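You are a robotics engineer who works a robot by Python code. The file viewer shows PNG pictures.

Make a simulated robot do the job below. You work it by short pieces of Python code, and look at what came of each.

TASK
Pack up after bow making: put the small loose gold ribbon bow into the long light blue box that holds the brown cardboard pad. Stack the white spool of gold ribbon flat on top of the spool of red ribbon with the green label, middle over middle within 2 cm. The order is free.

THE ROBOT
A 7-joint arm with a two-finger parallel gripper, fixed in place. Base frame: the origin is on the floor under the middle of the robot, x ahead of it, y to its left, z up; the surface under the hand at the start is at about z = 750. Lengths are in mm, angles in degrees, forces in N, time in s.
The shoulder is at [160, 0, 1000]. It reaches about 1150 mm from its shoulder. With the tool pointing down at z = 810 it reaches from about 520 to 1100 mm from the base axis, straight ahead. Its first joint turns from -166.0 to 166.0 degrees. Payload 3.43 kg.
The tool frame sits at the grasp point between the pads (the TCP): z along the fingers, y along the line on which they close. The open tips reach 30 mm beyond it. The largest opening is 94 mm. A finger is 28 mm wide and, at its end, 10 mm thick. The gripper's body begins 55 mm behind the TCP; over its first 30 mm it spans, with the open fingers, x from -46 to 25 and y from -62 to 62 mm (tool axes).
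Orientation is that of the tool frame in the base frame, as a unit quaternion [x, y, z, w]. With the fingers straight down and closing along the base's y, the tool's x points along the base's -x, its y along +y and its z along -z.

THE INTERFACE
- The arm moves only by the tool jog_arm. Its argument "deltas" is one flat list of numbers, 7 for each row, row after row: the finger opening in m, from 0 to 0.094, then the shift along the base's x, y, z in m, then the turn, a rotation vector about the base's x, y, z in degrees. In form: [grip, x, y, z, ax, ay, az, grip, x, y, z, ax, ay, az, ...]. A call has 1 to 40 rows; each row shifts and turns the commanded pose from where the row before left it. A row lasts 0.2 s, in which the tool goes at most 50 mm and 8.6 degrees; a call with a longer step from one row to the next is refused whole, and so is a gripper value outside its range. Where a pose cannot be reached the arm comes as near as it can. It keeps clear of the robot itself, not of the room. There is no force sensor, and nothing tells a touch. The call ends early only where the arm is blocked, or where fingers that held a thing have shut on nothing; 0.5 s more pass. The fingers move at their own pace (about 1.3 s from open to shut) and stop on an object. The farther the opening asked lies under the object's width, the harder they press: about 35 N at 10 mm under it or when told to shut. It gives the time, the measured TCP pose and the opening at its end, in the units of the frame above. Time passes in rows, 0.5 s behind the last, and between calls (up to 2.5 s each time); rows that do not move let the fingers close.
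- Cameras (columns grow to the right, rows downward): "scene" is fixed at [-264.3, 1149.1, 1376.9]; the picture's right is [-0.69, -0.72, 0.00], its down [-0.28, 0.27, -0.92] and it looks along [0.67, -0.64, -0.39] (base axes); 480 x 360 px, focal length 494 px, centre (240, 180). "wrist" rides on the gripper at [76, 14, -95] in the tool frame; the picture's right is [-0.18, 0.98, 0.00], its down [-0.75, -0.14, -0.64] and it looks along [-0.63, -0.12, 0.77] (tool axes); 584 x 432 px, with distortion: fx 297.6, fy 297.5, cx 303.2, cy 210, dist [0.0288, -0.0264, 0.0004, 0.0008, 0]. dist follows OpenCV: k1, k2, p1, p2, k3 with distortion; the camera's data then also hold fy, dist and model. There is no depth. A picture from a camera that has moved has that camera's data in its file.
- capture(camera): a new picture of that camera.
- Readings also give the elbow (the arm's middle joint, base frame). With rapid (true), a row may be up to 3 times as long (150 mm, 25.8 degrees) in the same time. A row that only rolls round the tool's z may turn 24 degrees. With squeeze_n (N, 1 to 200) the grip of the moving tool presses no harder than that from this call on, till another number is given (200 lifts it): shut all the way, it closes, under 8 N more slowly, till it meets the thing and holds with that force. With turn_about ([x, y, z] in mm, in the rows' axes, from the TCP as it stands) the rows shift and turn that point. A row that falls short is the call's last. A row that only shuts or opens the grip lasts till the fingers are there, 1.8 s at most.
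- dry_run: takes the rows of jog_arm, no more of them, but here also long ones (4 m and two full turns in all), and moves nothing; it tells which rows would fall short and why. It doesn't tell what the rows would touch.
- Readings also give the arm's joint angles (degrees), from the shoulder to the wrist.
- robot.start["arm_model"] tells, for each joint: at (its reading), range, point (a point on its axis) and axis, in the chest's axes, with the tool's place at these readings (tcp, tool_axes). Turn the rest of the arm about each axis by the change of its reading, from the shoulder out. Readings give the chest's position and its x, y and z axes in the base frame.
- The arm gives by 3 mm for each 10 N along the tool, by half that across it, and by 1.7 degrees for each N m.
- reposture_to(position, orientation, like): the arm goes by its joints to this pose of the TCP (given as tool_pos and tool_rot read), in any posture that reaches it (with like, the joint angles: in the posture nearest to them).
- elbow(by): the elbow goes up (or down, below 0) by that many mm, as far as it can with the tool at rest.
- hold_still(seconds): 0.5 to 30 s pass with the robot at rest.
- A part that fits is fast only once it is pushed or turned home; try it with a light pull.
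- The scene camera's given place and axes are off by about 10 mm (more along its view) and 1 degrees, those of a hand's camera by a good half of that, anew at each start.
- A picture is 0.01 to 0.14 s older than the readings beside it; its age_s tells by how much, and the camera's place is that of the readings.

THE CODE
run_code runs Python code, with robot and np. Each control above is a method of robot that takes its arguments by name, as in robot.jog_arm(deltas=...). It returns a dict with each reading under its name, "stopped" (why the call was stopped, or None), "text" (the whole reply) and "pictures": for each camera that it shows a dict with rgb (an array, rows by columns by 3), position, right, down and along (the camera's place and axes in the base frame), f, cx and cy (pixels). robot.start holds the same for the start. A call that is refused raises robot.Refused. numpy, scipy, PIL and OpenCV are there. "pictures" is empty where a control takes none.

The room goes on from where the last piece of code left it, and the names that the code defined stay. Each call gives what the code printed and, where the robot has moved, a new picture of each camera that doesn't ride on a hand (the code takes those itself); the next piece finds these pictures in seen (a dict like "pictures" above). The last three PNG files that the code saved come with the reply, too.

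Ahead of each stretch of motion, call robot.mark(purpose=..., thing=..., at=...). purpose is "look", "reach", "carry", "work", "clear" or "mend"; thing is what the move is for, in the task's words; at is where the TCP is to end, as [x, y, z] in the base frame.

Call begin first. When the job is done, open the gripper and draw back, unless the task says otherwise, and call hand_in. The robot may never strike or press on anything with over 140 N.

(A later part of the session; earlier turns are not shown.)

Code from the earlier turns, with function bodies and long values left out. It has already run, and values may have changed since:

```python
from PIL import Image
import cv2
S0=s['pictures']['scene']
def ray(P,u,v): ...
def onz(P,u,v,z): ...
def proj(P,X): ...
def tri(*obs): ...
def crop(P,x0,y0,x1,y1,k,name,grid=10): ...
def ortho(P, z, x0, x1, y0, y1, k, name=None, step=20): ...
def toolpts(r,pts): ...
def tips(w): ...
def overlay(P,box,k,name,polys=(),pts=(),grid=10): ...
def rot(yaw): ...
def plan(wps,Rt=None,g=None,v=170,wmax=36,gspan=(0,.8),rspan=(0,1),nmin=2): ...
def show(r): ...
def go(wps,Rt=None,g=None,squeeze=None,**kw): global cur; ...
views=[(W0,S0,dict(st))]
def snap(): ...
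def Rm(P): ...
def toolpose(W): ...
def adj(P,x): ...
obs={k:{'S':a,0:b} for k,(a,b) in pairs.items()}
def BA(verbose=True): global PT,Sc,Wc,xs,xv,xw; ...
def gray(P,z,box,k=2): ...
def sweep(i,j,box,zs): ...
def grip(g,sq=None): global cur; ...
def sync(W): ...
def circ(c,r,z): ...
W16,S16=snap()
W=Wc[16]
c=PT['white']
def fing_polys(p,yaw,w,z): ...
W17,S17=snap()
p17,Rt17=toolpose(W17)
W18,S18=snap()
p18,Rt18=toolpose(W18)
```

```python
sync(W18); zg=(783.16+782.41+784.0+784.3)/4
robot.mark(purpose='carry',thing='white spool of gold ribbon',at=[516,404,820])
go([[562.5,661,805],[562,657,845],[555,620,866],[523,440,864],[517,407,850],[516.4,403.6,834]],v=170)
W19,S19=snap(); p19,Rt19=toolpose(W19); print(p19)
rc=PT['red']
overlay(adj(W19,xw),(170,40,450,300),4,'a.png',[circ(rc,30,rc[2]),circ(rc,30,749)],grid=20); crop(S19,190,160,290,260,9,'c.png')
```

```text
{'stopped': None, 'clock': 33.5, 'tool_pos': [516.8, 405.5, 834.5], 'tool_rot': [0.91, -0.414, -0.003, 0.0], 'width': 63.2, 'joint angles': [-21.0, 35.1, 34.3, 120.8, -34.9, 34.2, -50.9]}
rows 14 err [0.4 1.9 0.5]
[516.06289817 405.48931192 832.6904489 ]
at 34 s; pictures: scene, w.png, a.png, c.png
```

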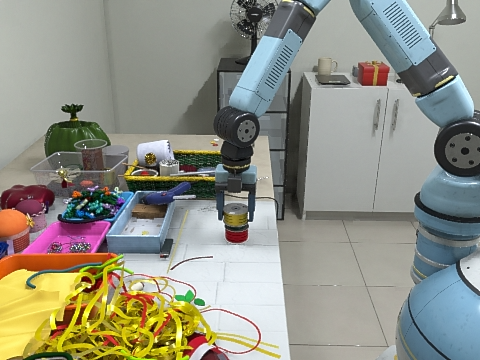

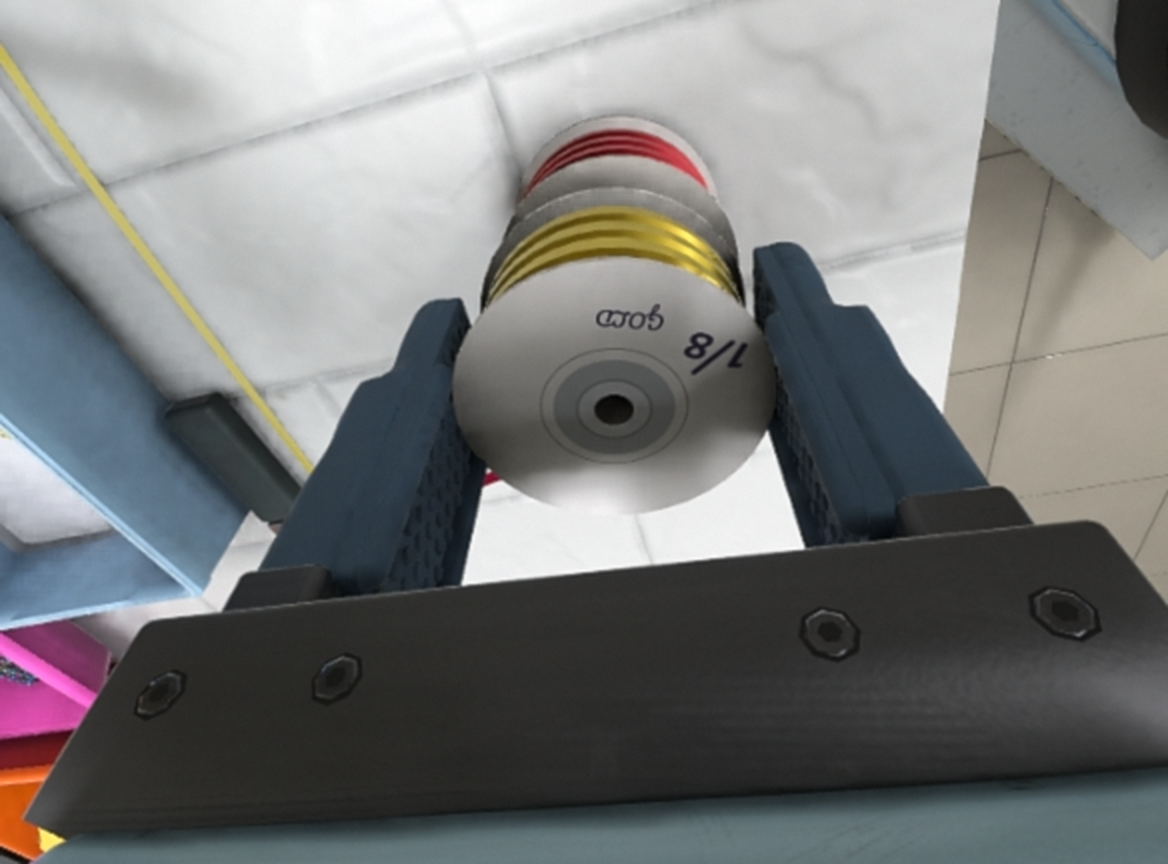

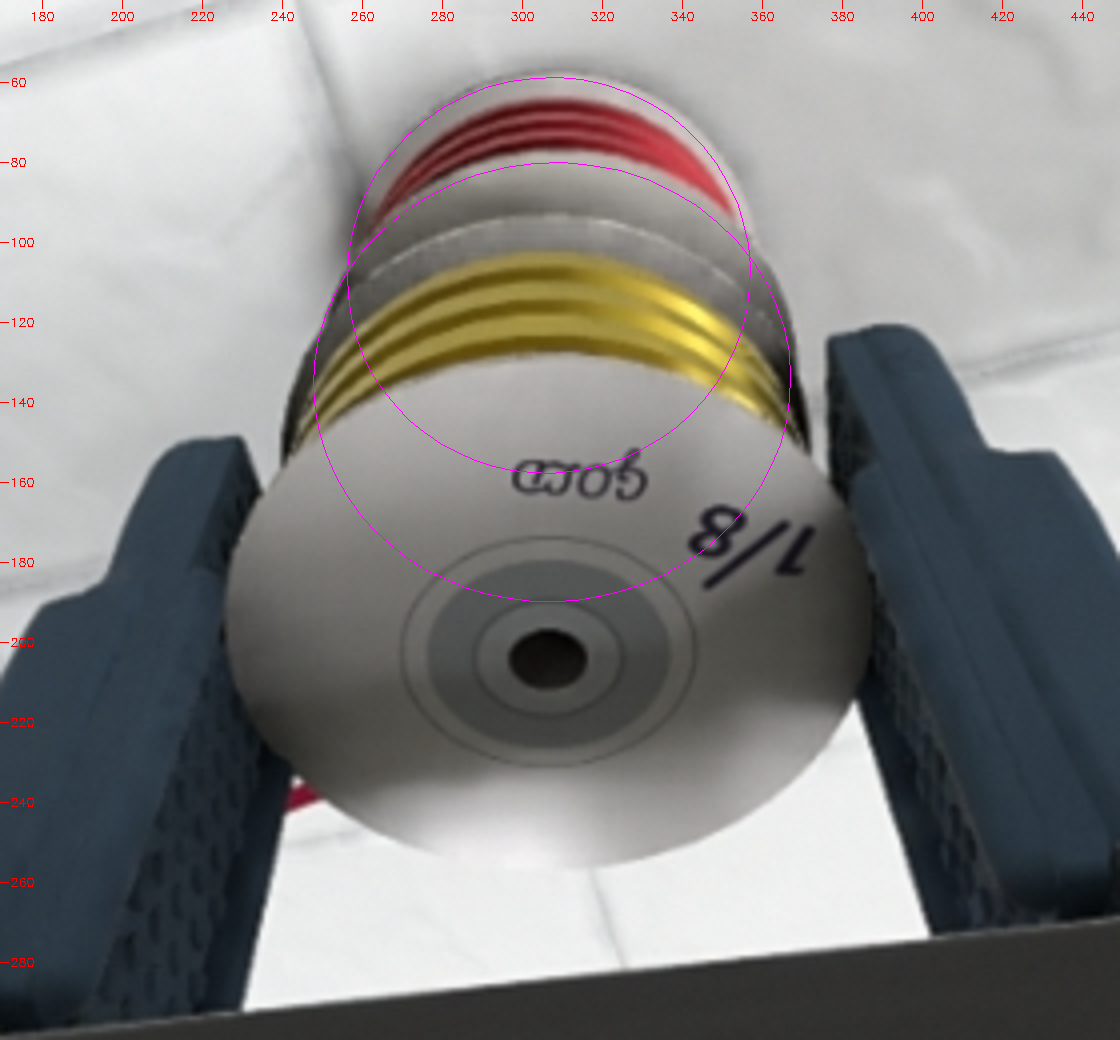

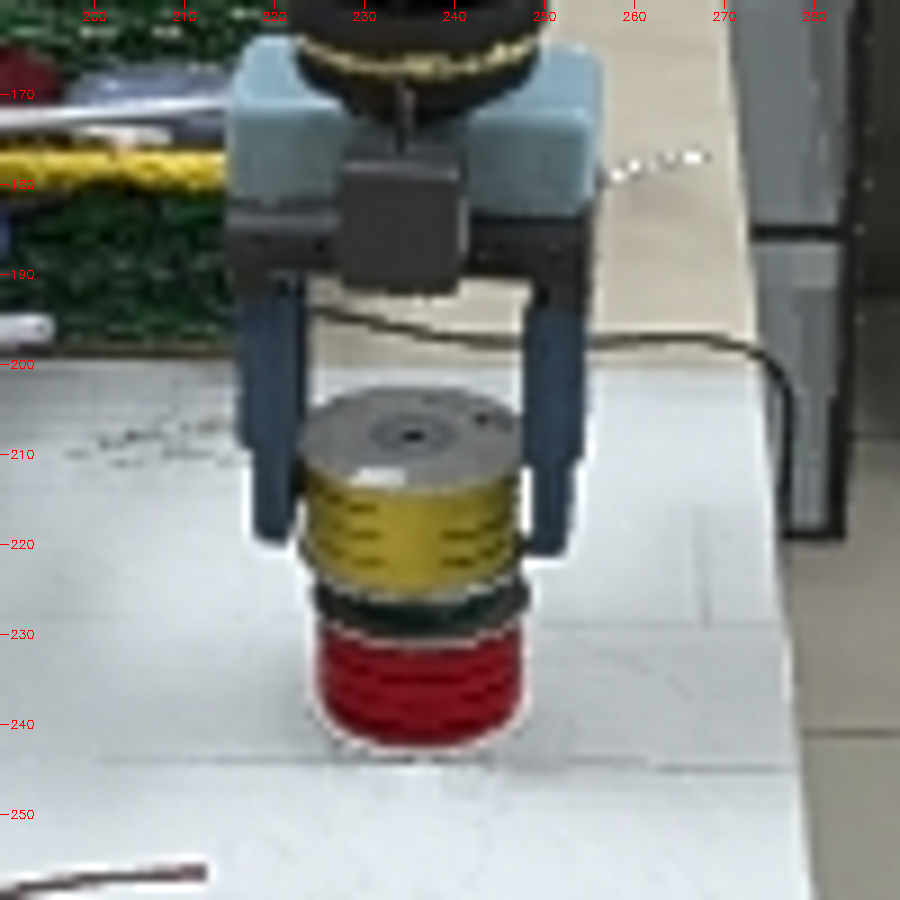

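```python
sync(W19)
go([[516.6,403.4,819.3]],v=35)
W20,S20=snap(); p20,Rt20=toolpose(W20); print(p20)
crop(W20,170,40,450,300,4,'a.png',20); crop(S20,190,160,290,260,9,'c.png')
```

```text
{'stopped': None, 'clock': 34.6, 'tool_pos': [516.4, 404.5, 822.1], 'tool_rot': [0.91, -0.414, -0.002, 0.001], 'width': 63.2, 'joint angles': [-21.9, 36.3, 32.9, 120.9, -36.2, 32.8, -49.9]}
rows 3 err [-0.2  1.1  2.8]
[516.83189511 404.46079187 819.06945008]
at 35 s; pictures: scene, w.png, a.png, c.png
```

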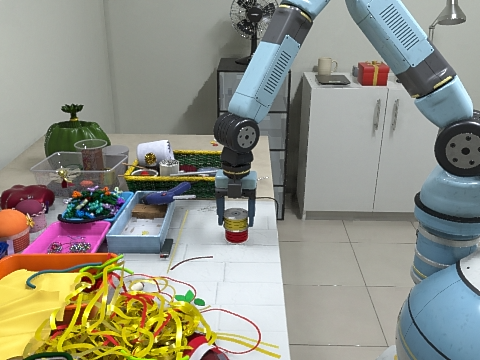

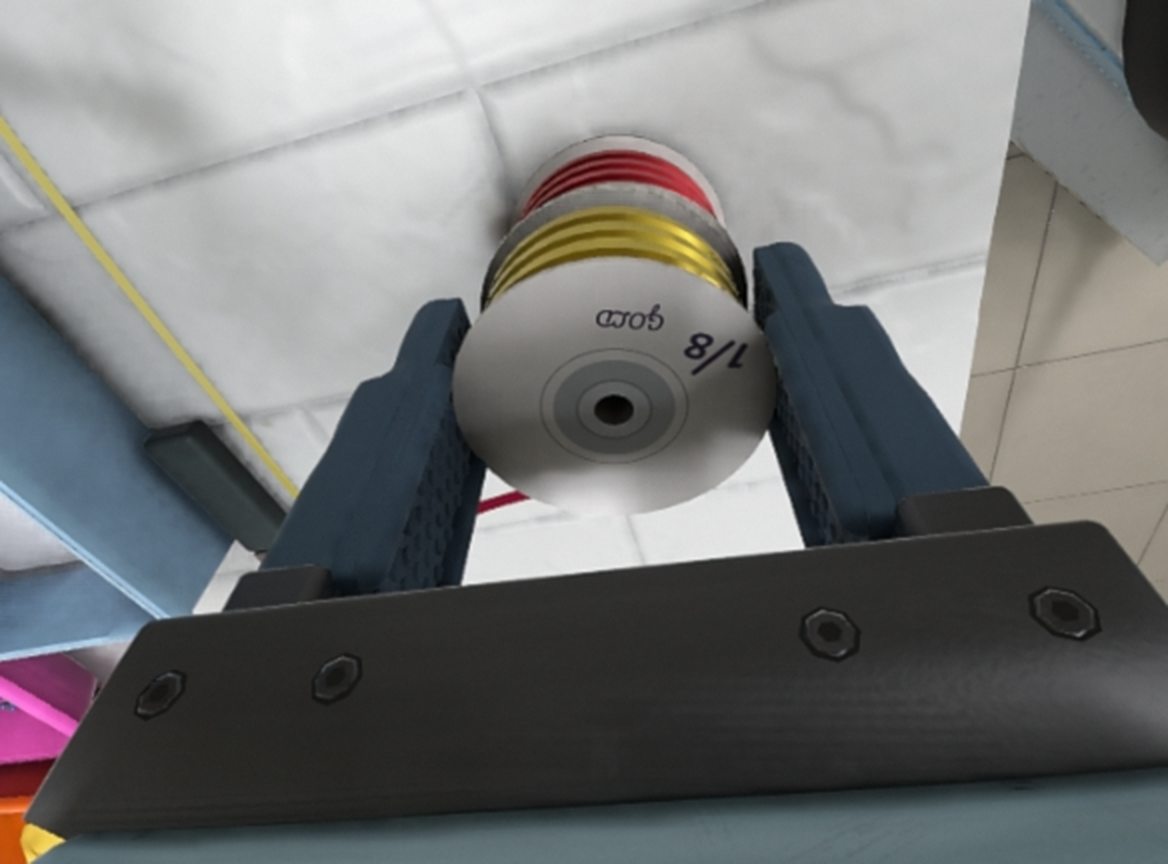

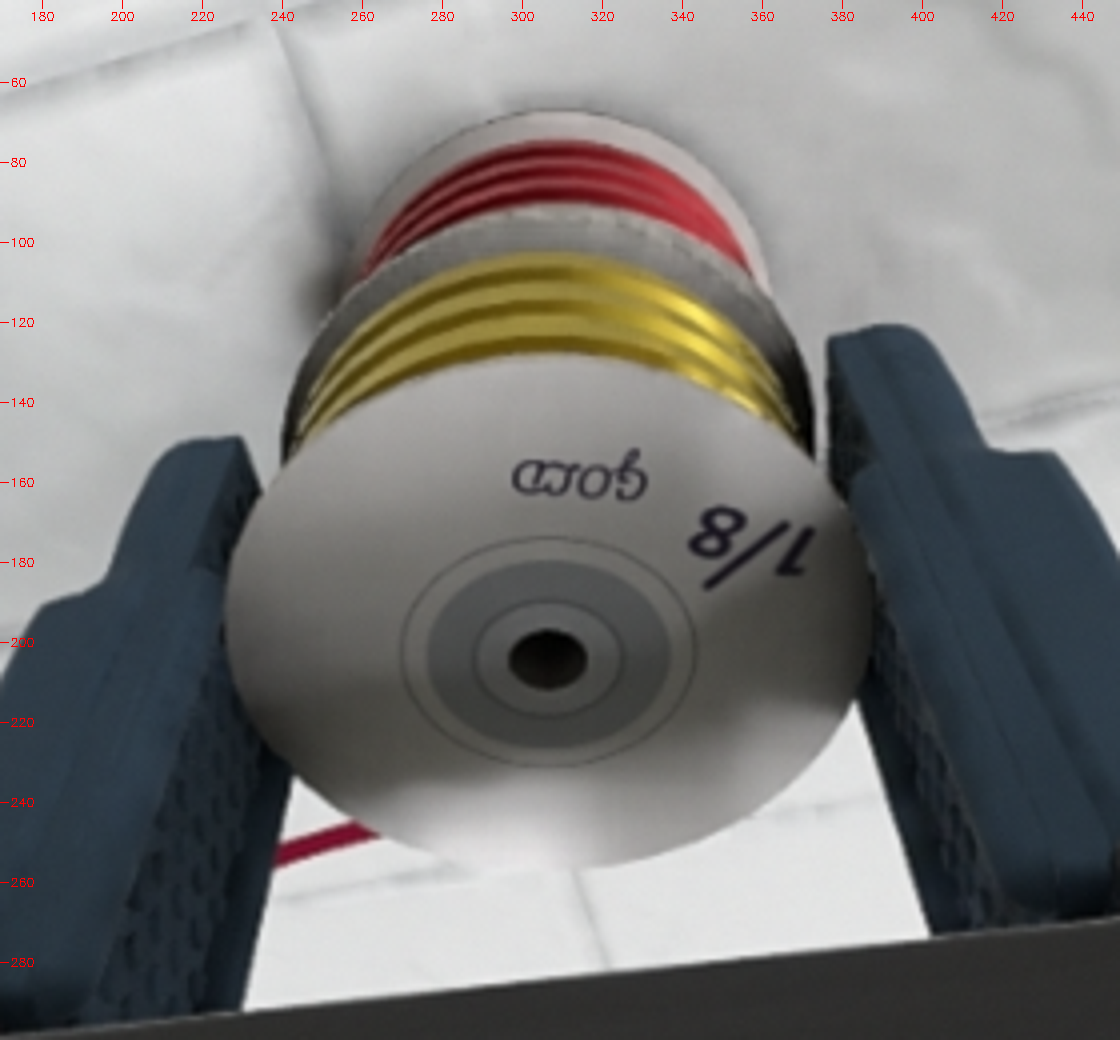

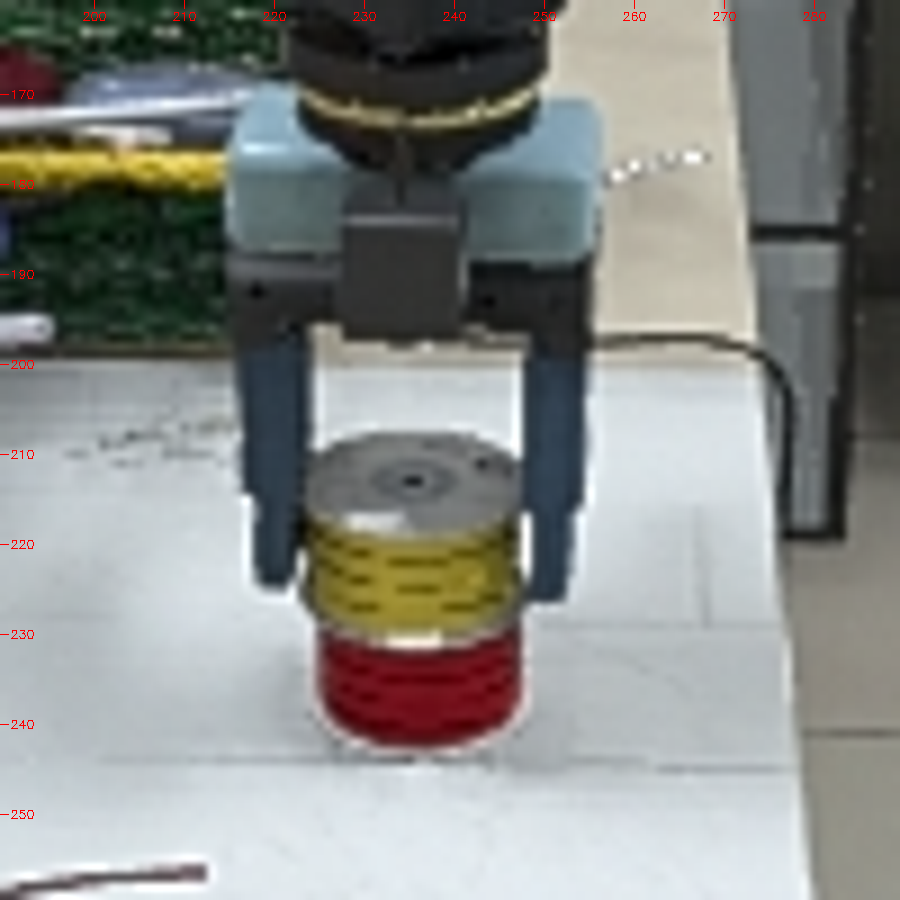

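```python
robot.mark(purpose='clear',thing='white spool of gold ribbon',at=[516,403,960])
grip(88)
go([[516.6,403.4,960]],v=170)
W21,S21=snap(); p21,_=toolpose(W21); print(p21)
crop(S21,60,170,280,320,6,'a.png')
def norm(P): a=P['rgb'].astype('f'); return a/np.median(a[270:330,240:275].reshape(-1,3),0)*220
d=np.abs(cv2.GaussianBlur(norm(S21)-norm(S0),(0,0),.7)).max(2)
Image.fromarray(np.clip(d*3,0,255).astype('u1')).resize((1200,900),Image.BICUBIC).save('d.png')
```

```text
{'stopped': None, 'clock': 35.3, 'tool_pos': [517.2, 403.0, 819.1], 'tool_rot': [0.91, -0.414, -0.003, 0.0], 'width': 88.2, 'joint angles': [-21.9, 36.3, 32.9, 121.1, -36.2, 32.7, -49.9]}
{'stopped': None, 'clock': 37.0, 'tool_pos': [517.7, 404.0, 961.4], 'tool_rot': [0.91, -0.414, -0.003, 0.0], 'width': 88.2, 'joint angles': [-11.5, 24.9, 45.3, 117.3, -23.8, 47.3, -60.4]}
rows 6 err [1.1 0.6 1.4]
[517.65663005 403.40870074 961.19272084]
at 37 s; pictures: scene, w.png, a.png, d.png
```

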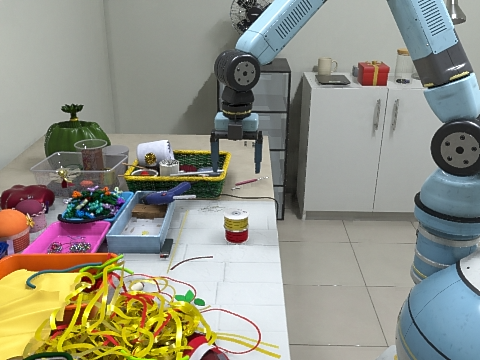

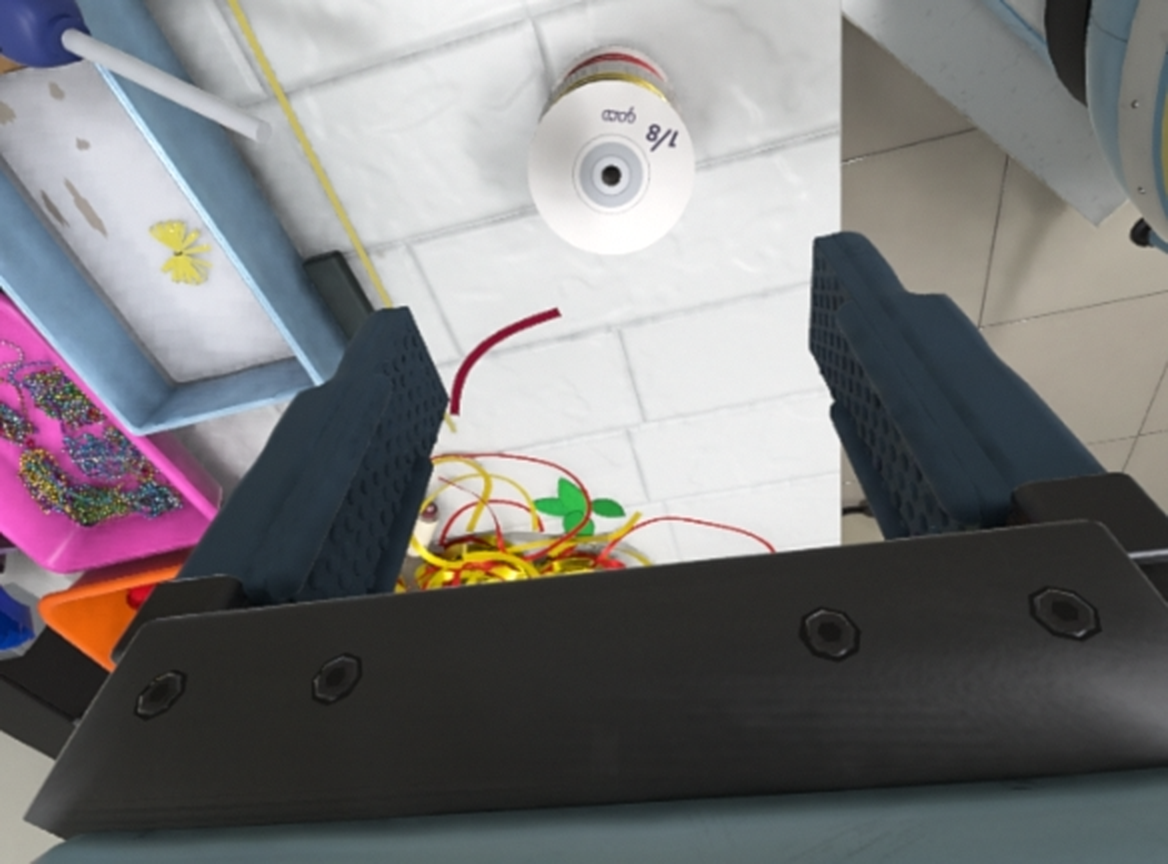

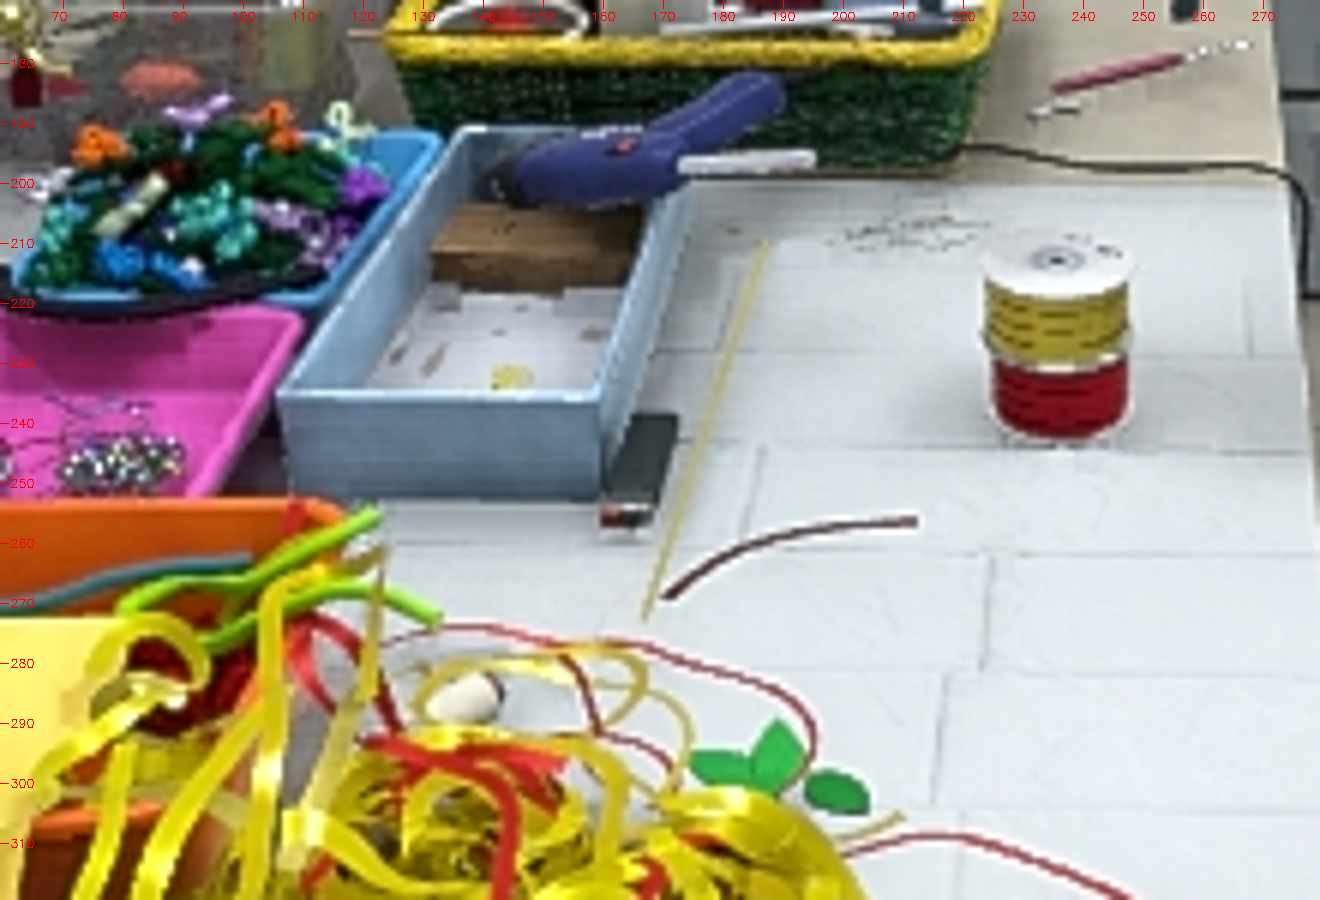

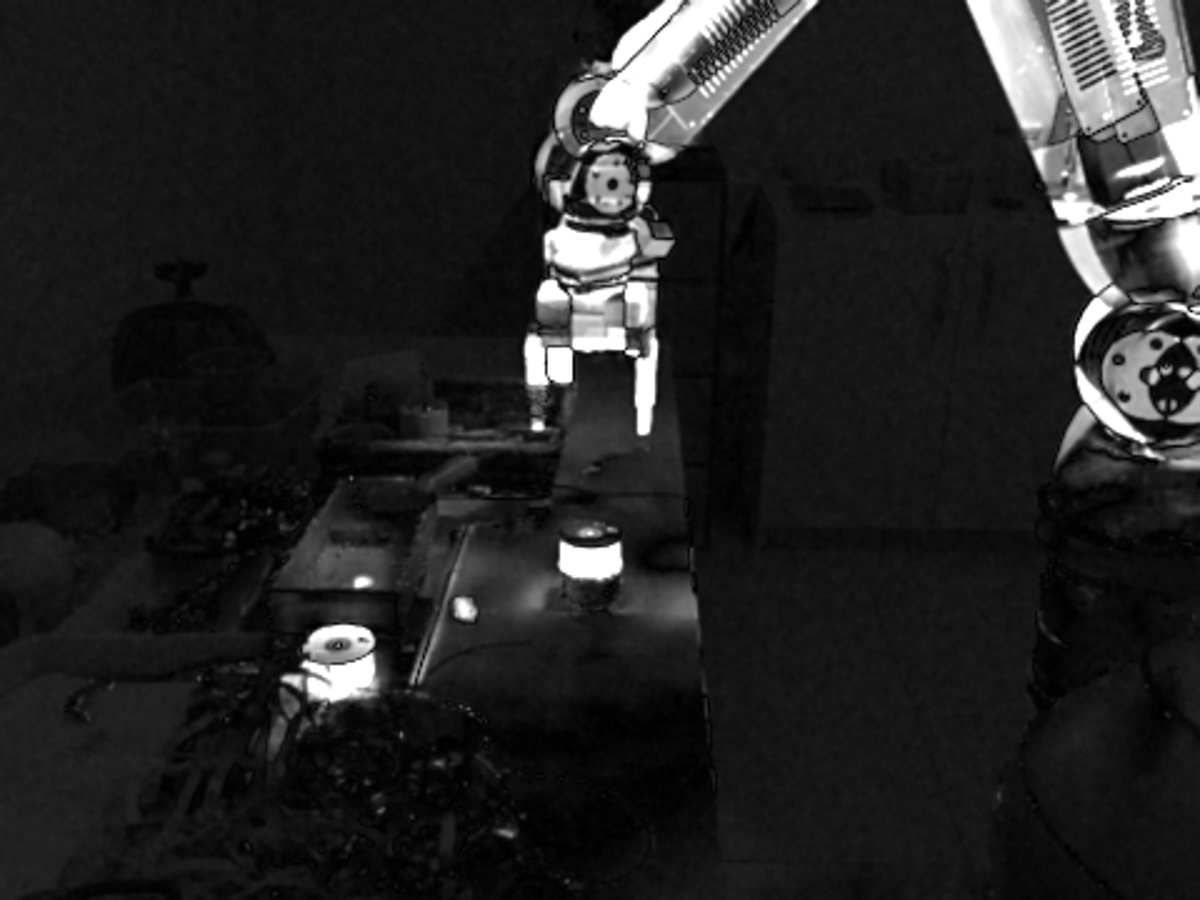

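```python
X,e=tri((Sc,235.4,212.8),(adj(W21,xw),305.8,87.6)); print(X.round(1),e,(X-PT['red']).round(1))
def cr(P,b,k): return np.array(Image.fromarray(P['rgb']).crop(b).resize(((b[2]-b[0])*k,(b[3]-b[1])*k),Image.BICUBIC))
b=(95,245,185,325)
Image.fromarray(np.vstack([np.hstack([cr(S0,b,8),cr(S18,b,8)]),np.hstack([cr(S19,b,8),cr(S21,b,8)])])).save('a.png')
crop(W21,180,200,340,310,8,'b.png')
crop(W16,270,90,440,290,6,'c.png')
```

```text
[516.  405.4 818.8] [0.6, 0.6] [ 0.1  1.6 33.8]
at 37 s; pictures: a.png, b.png, c.png
```

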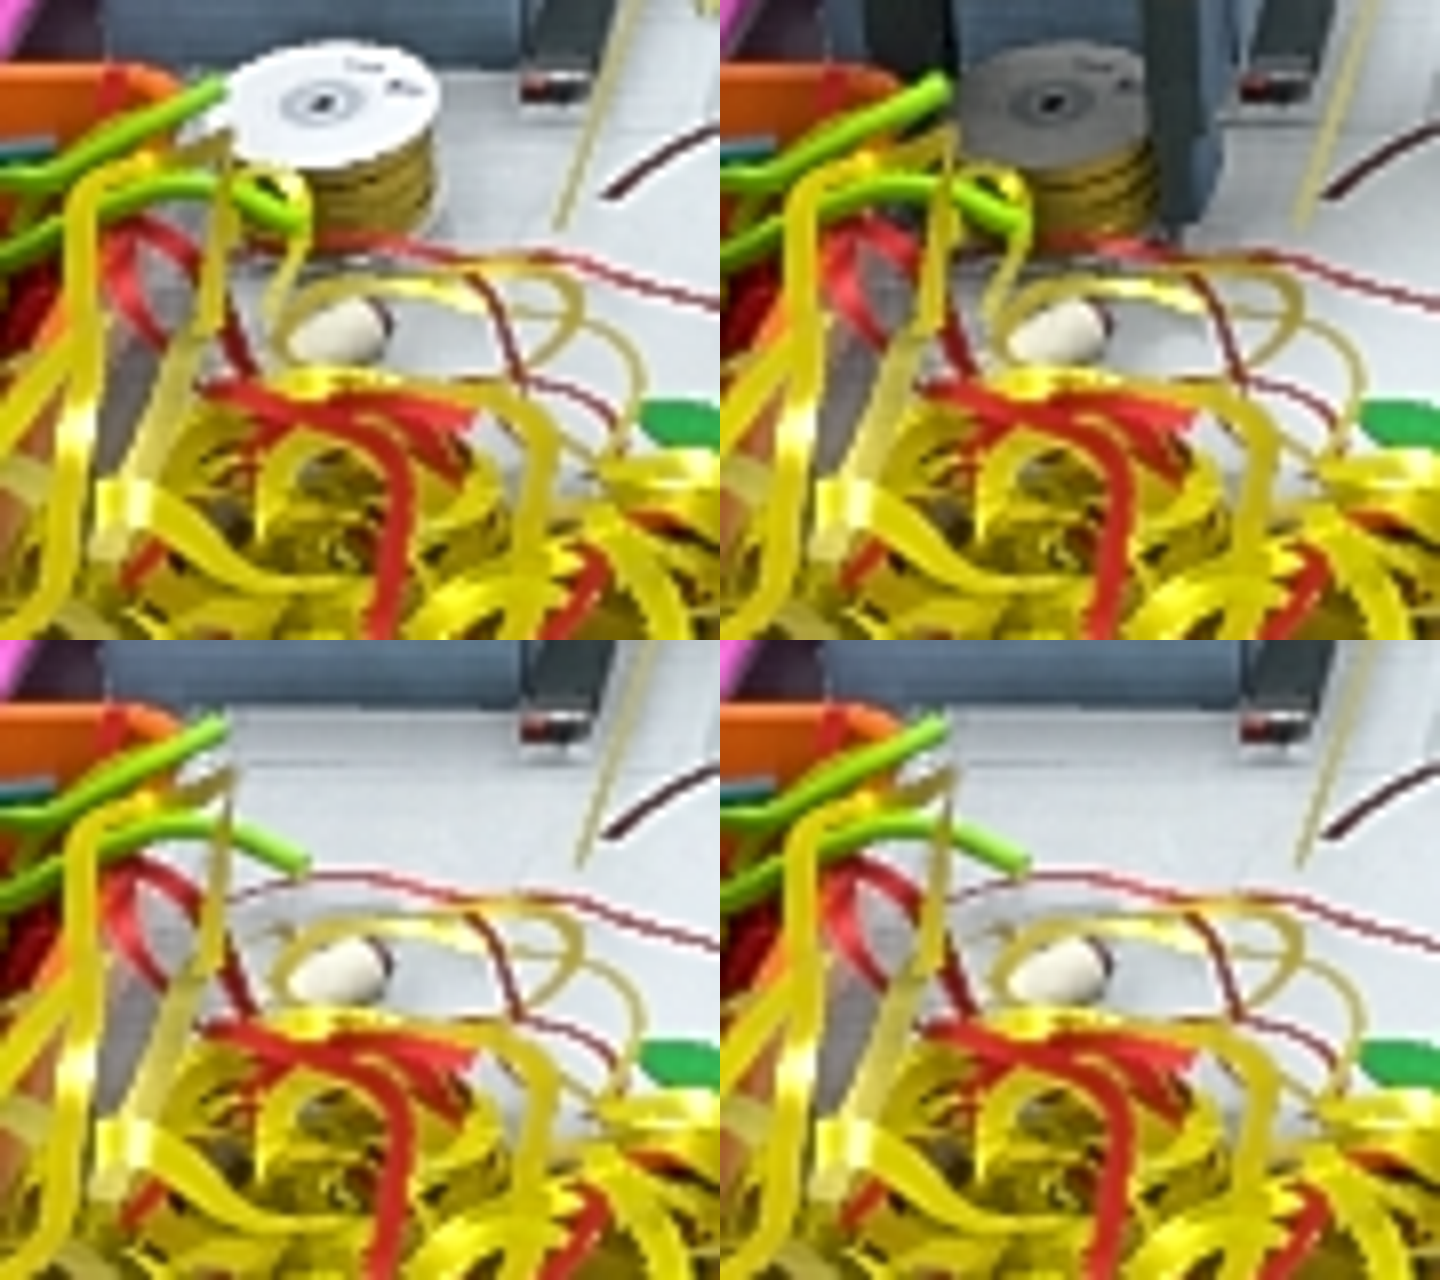

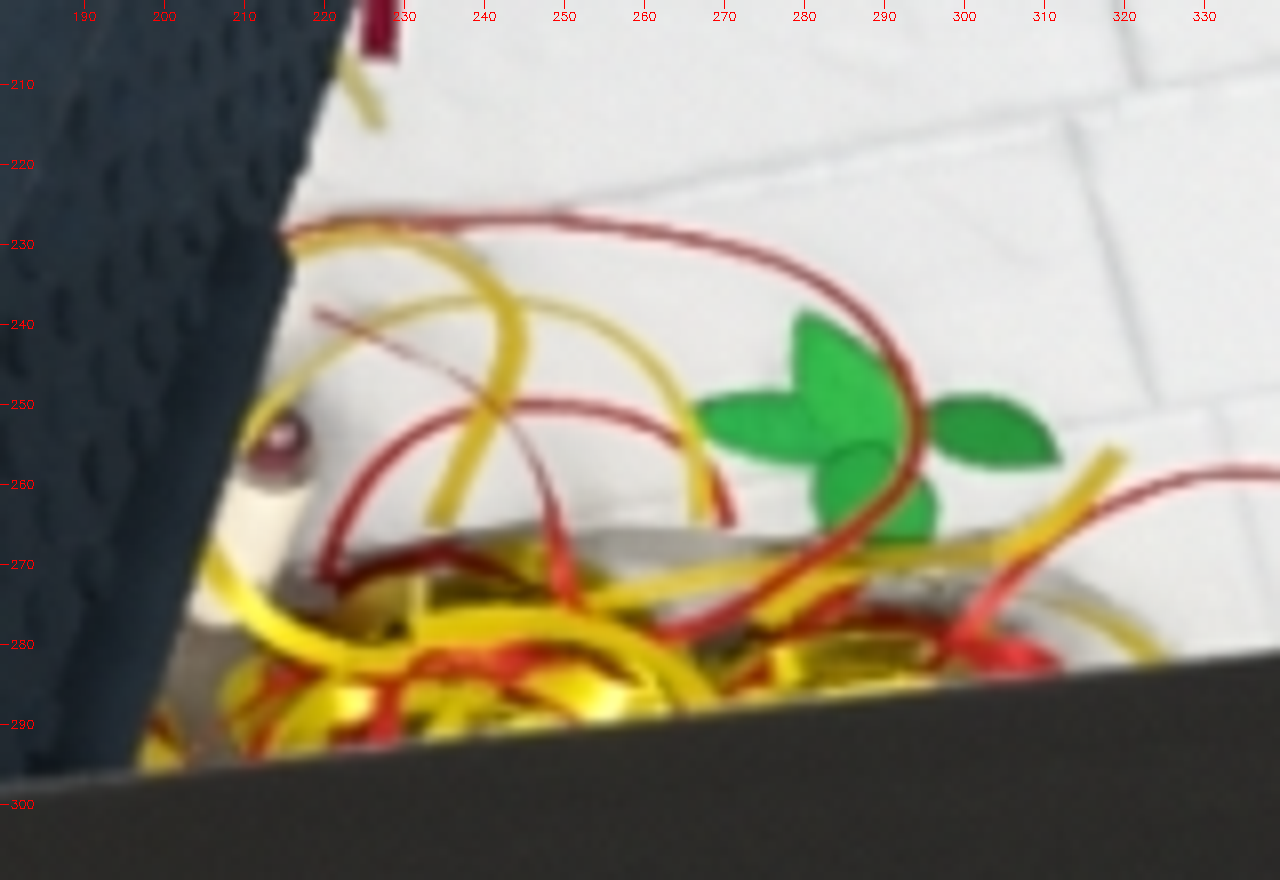

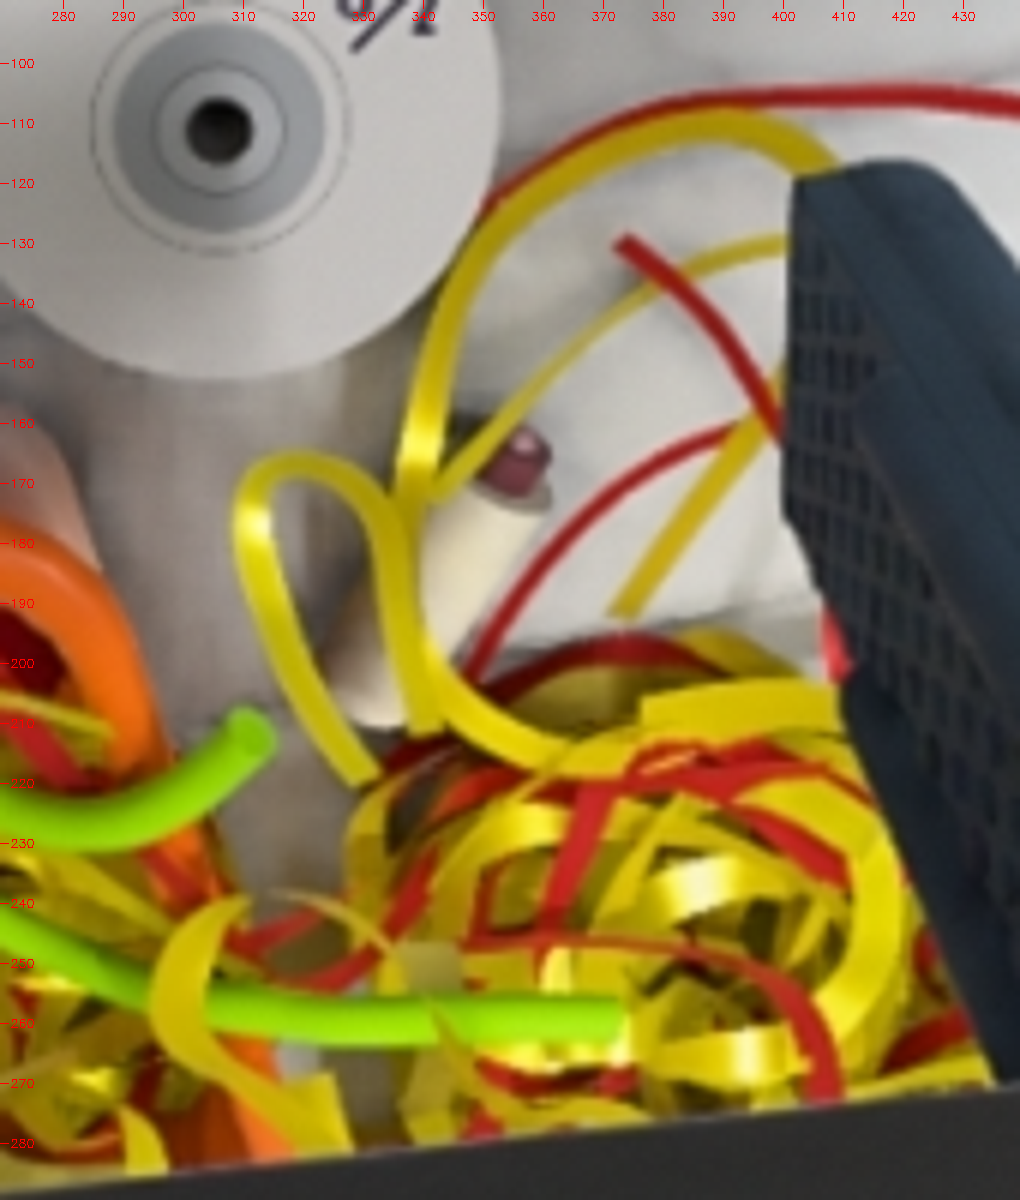

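```python
Wl=Wc[16]
lp=[(330,219),(317,198),(311,176),(320,166.5),(332,174),(336,190),(340,211)]
print(tri((Sc,128.5,265.7),(Wl,320,166.5)),tri((Sc,128.3,283.5),(Wl,340,211)))
L=np.array([onz(Wl,u,v,z) for (u,v),z in zip(lp,(780,783,787,788,787,783,780))]); print(L.round(0))
Lf=L.copy();Lf[:,2]=750
Sav=dict(Sc);Sav['rgb']=np.mean([robot.capture(camera='scene')['pictures']['scene']['rgb'] for _ in range(4)],0).astype('u1')
overlay(Sav,(95,245,165,315),12,'a.png',[L,Lf])
overlay(adj(W21,xw),(120,190,280,320),6,'b.png',[L,Lf])
def hp(P): a=np.log(P['rgb'].astype('f')+10); y=(a[...,0]+a[...,1])/2-a[...,2]; return cv2.GaussianBlur(y,(0,0),.6)
d=hp(Sav)-hp(S0)
Image.fromarray(np.clip(128+d*250,0,255).astype('u1')).resize((1440,1080),Image.BICUBIC).save('d.png')
```

```text
(array([535.11655012, 695.78656555, 788.86659719]), [1.7, 1.7]) (array([492.11533797, 726.99910049, 781.43307905]), [0.8, 0.8])
[[494. 741. 780.]
 [518. 724. 783.]
 [535. 706. 787.]
 [534. 695. 788.]
 [522. 696. 787.]
 [509. 710. 783.]
 [492. 729. 780.]]
at 37 s; pictures: a.png, b.png, d.png
```

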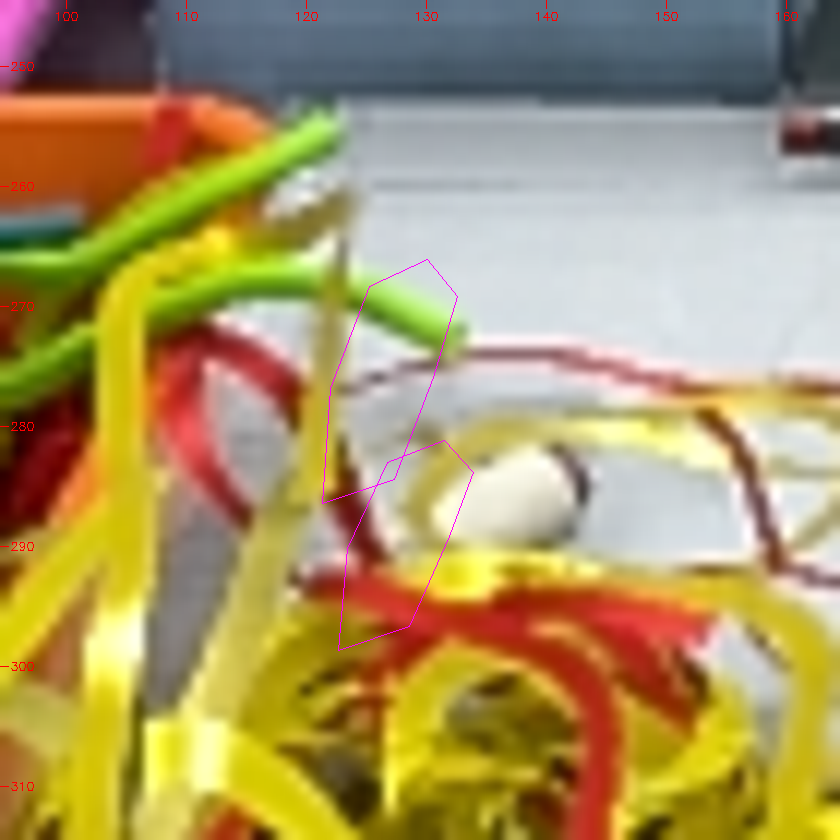

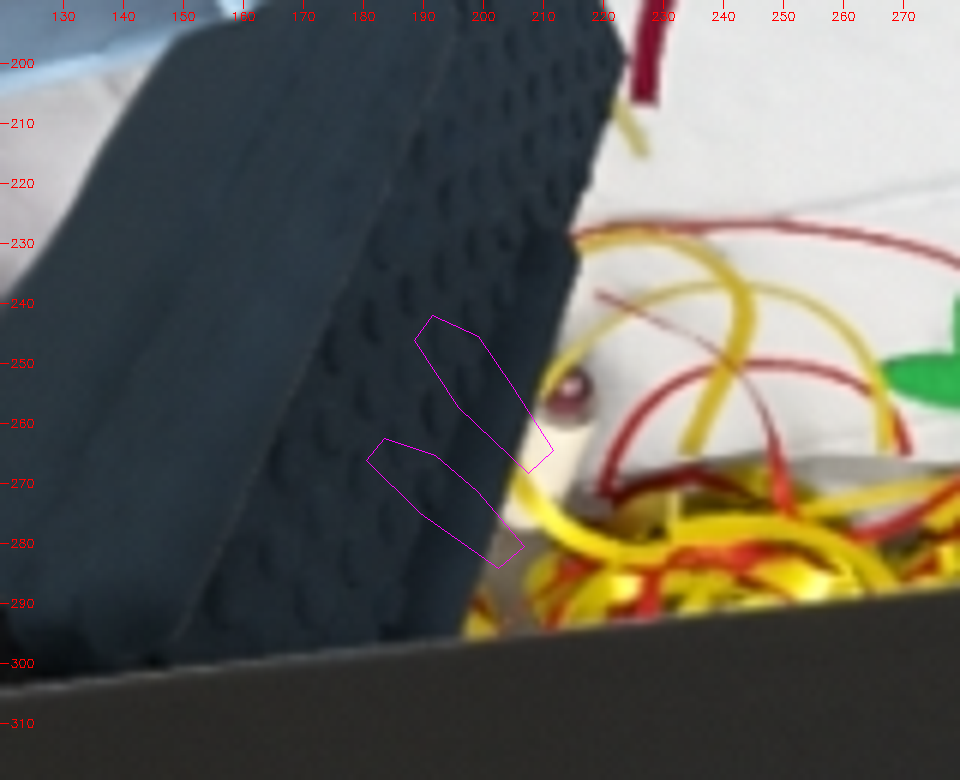

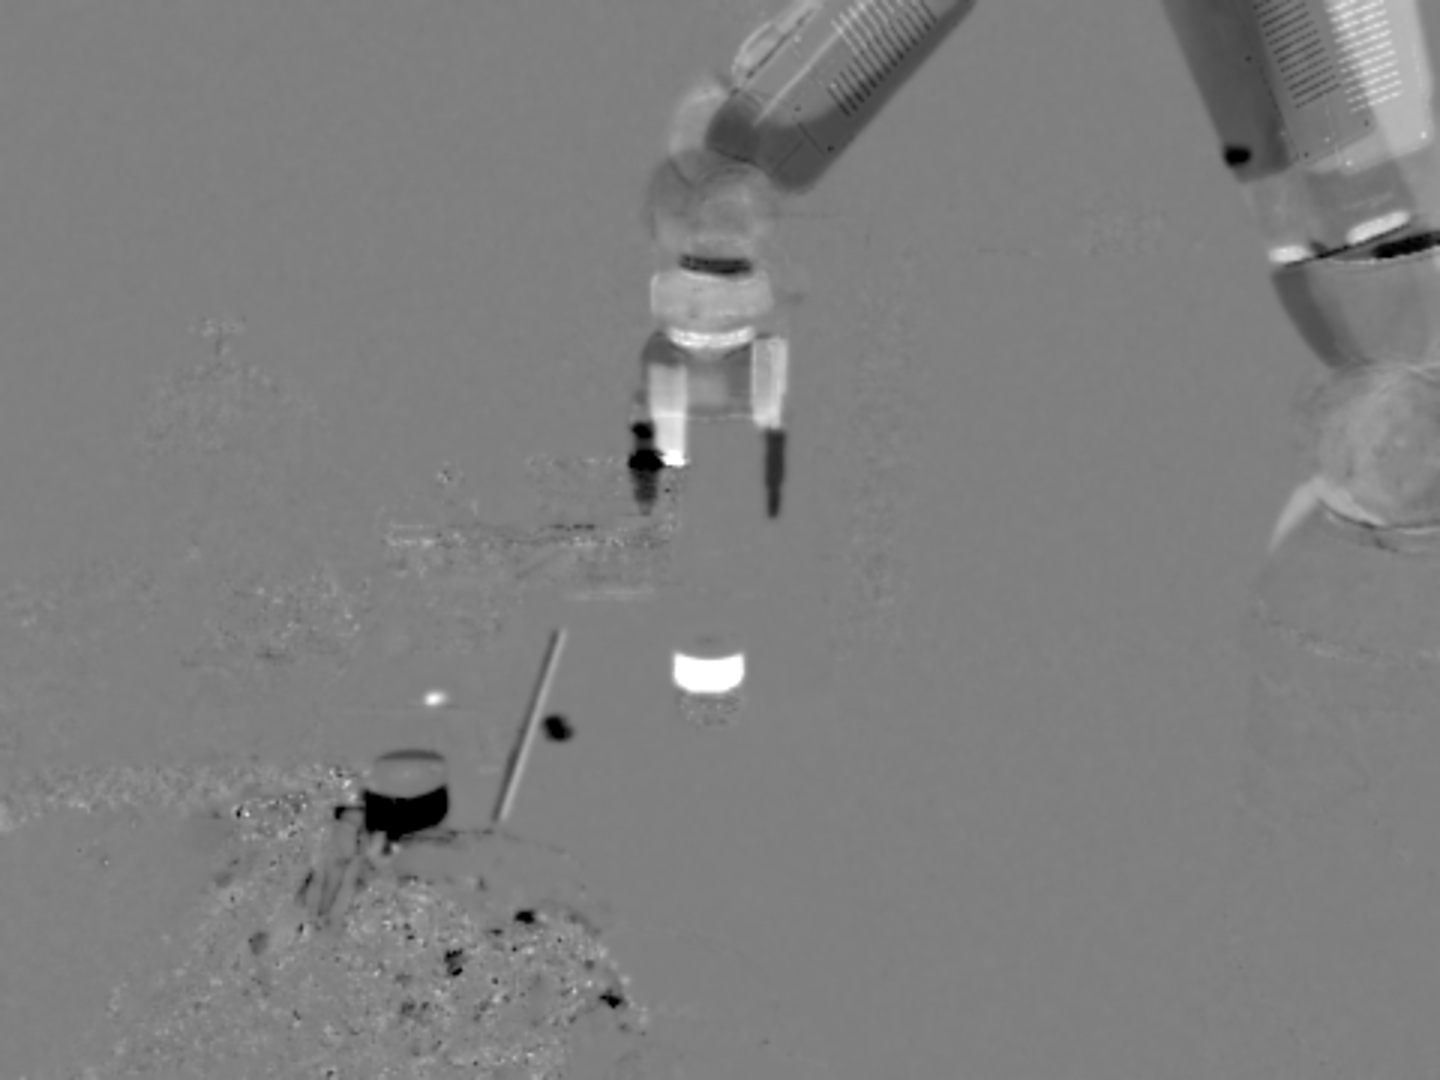

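Request:
hand_in()

```text
Handed in.
```

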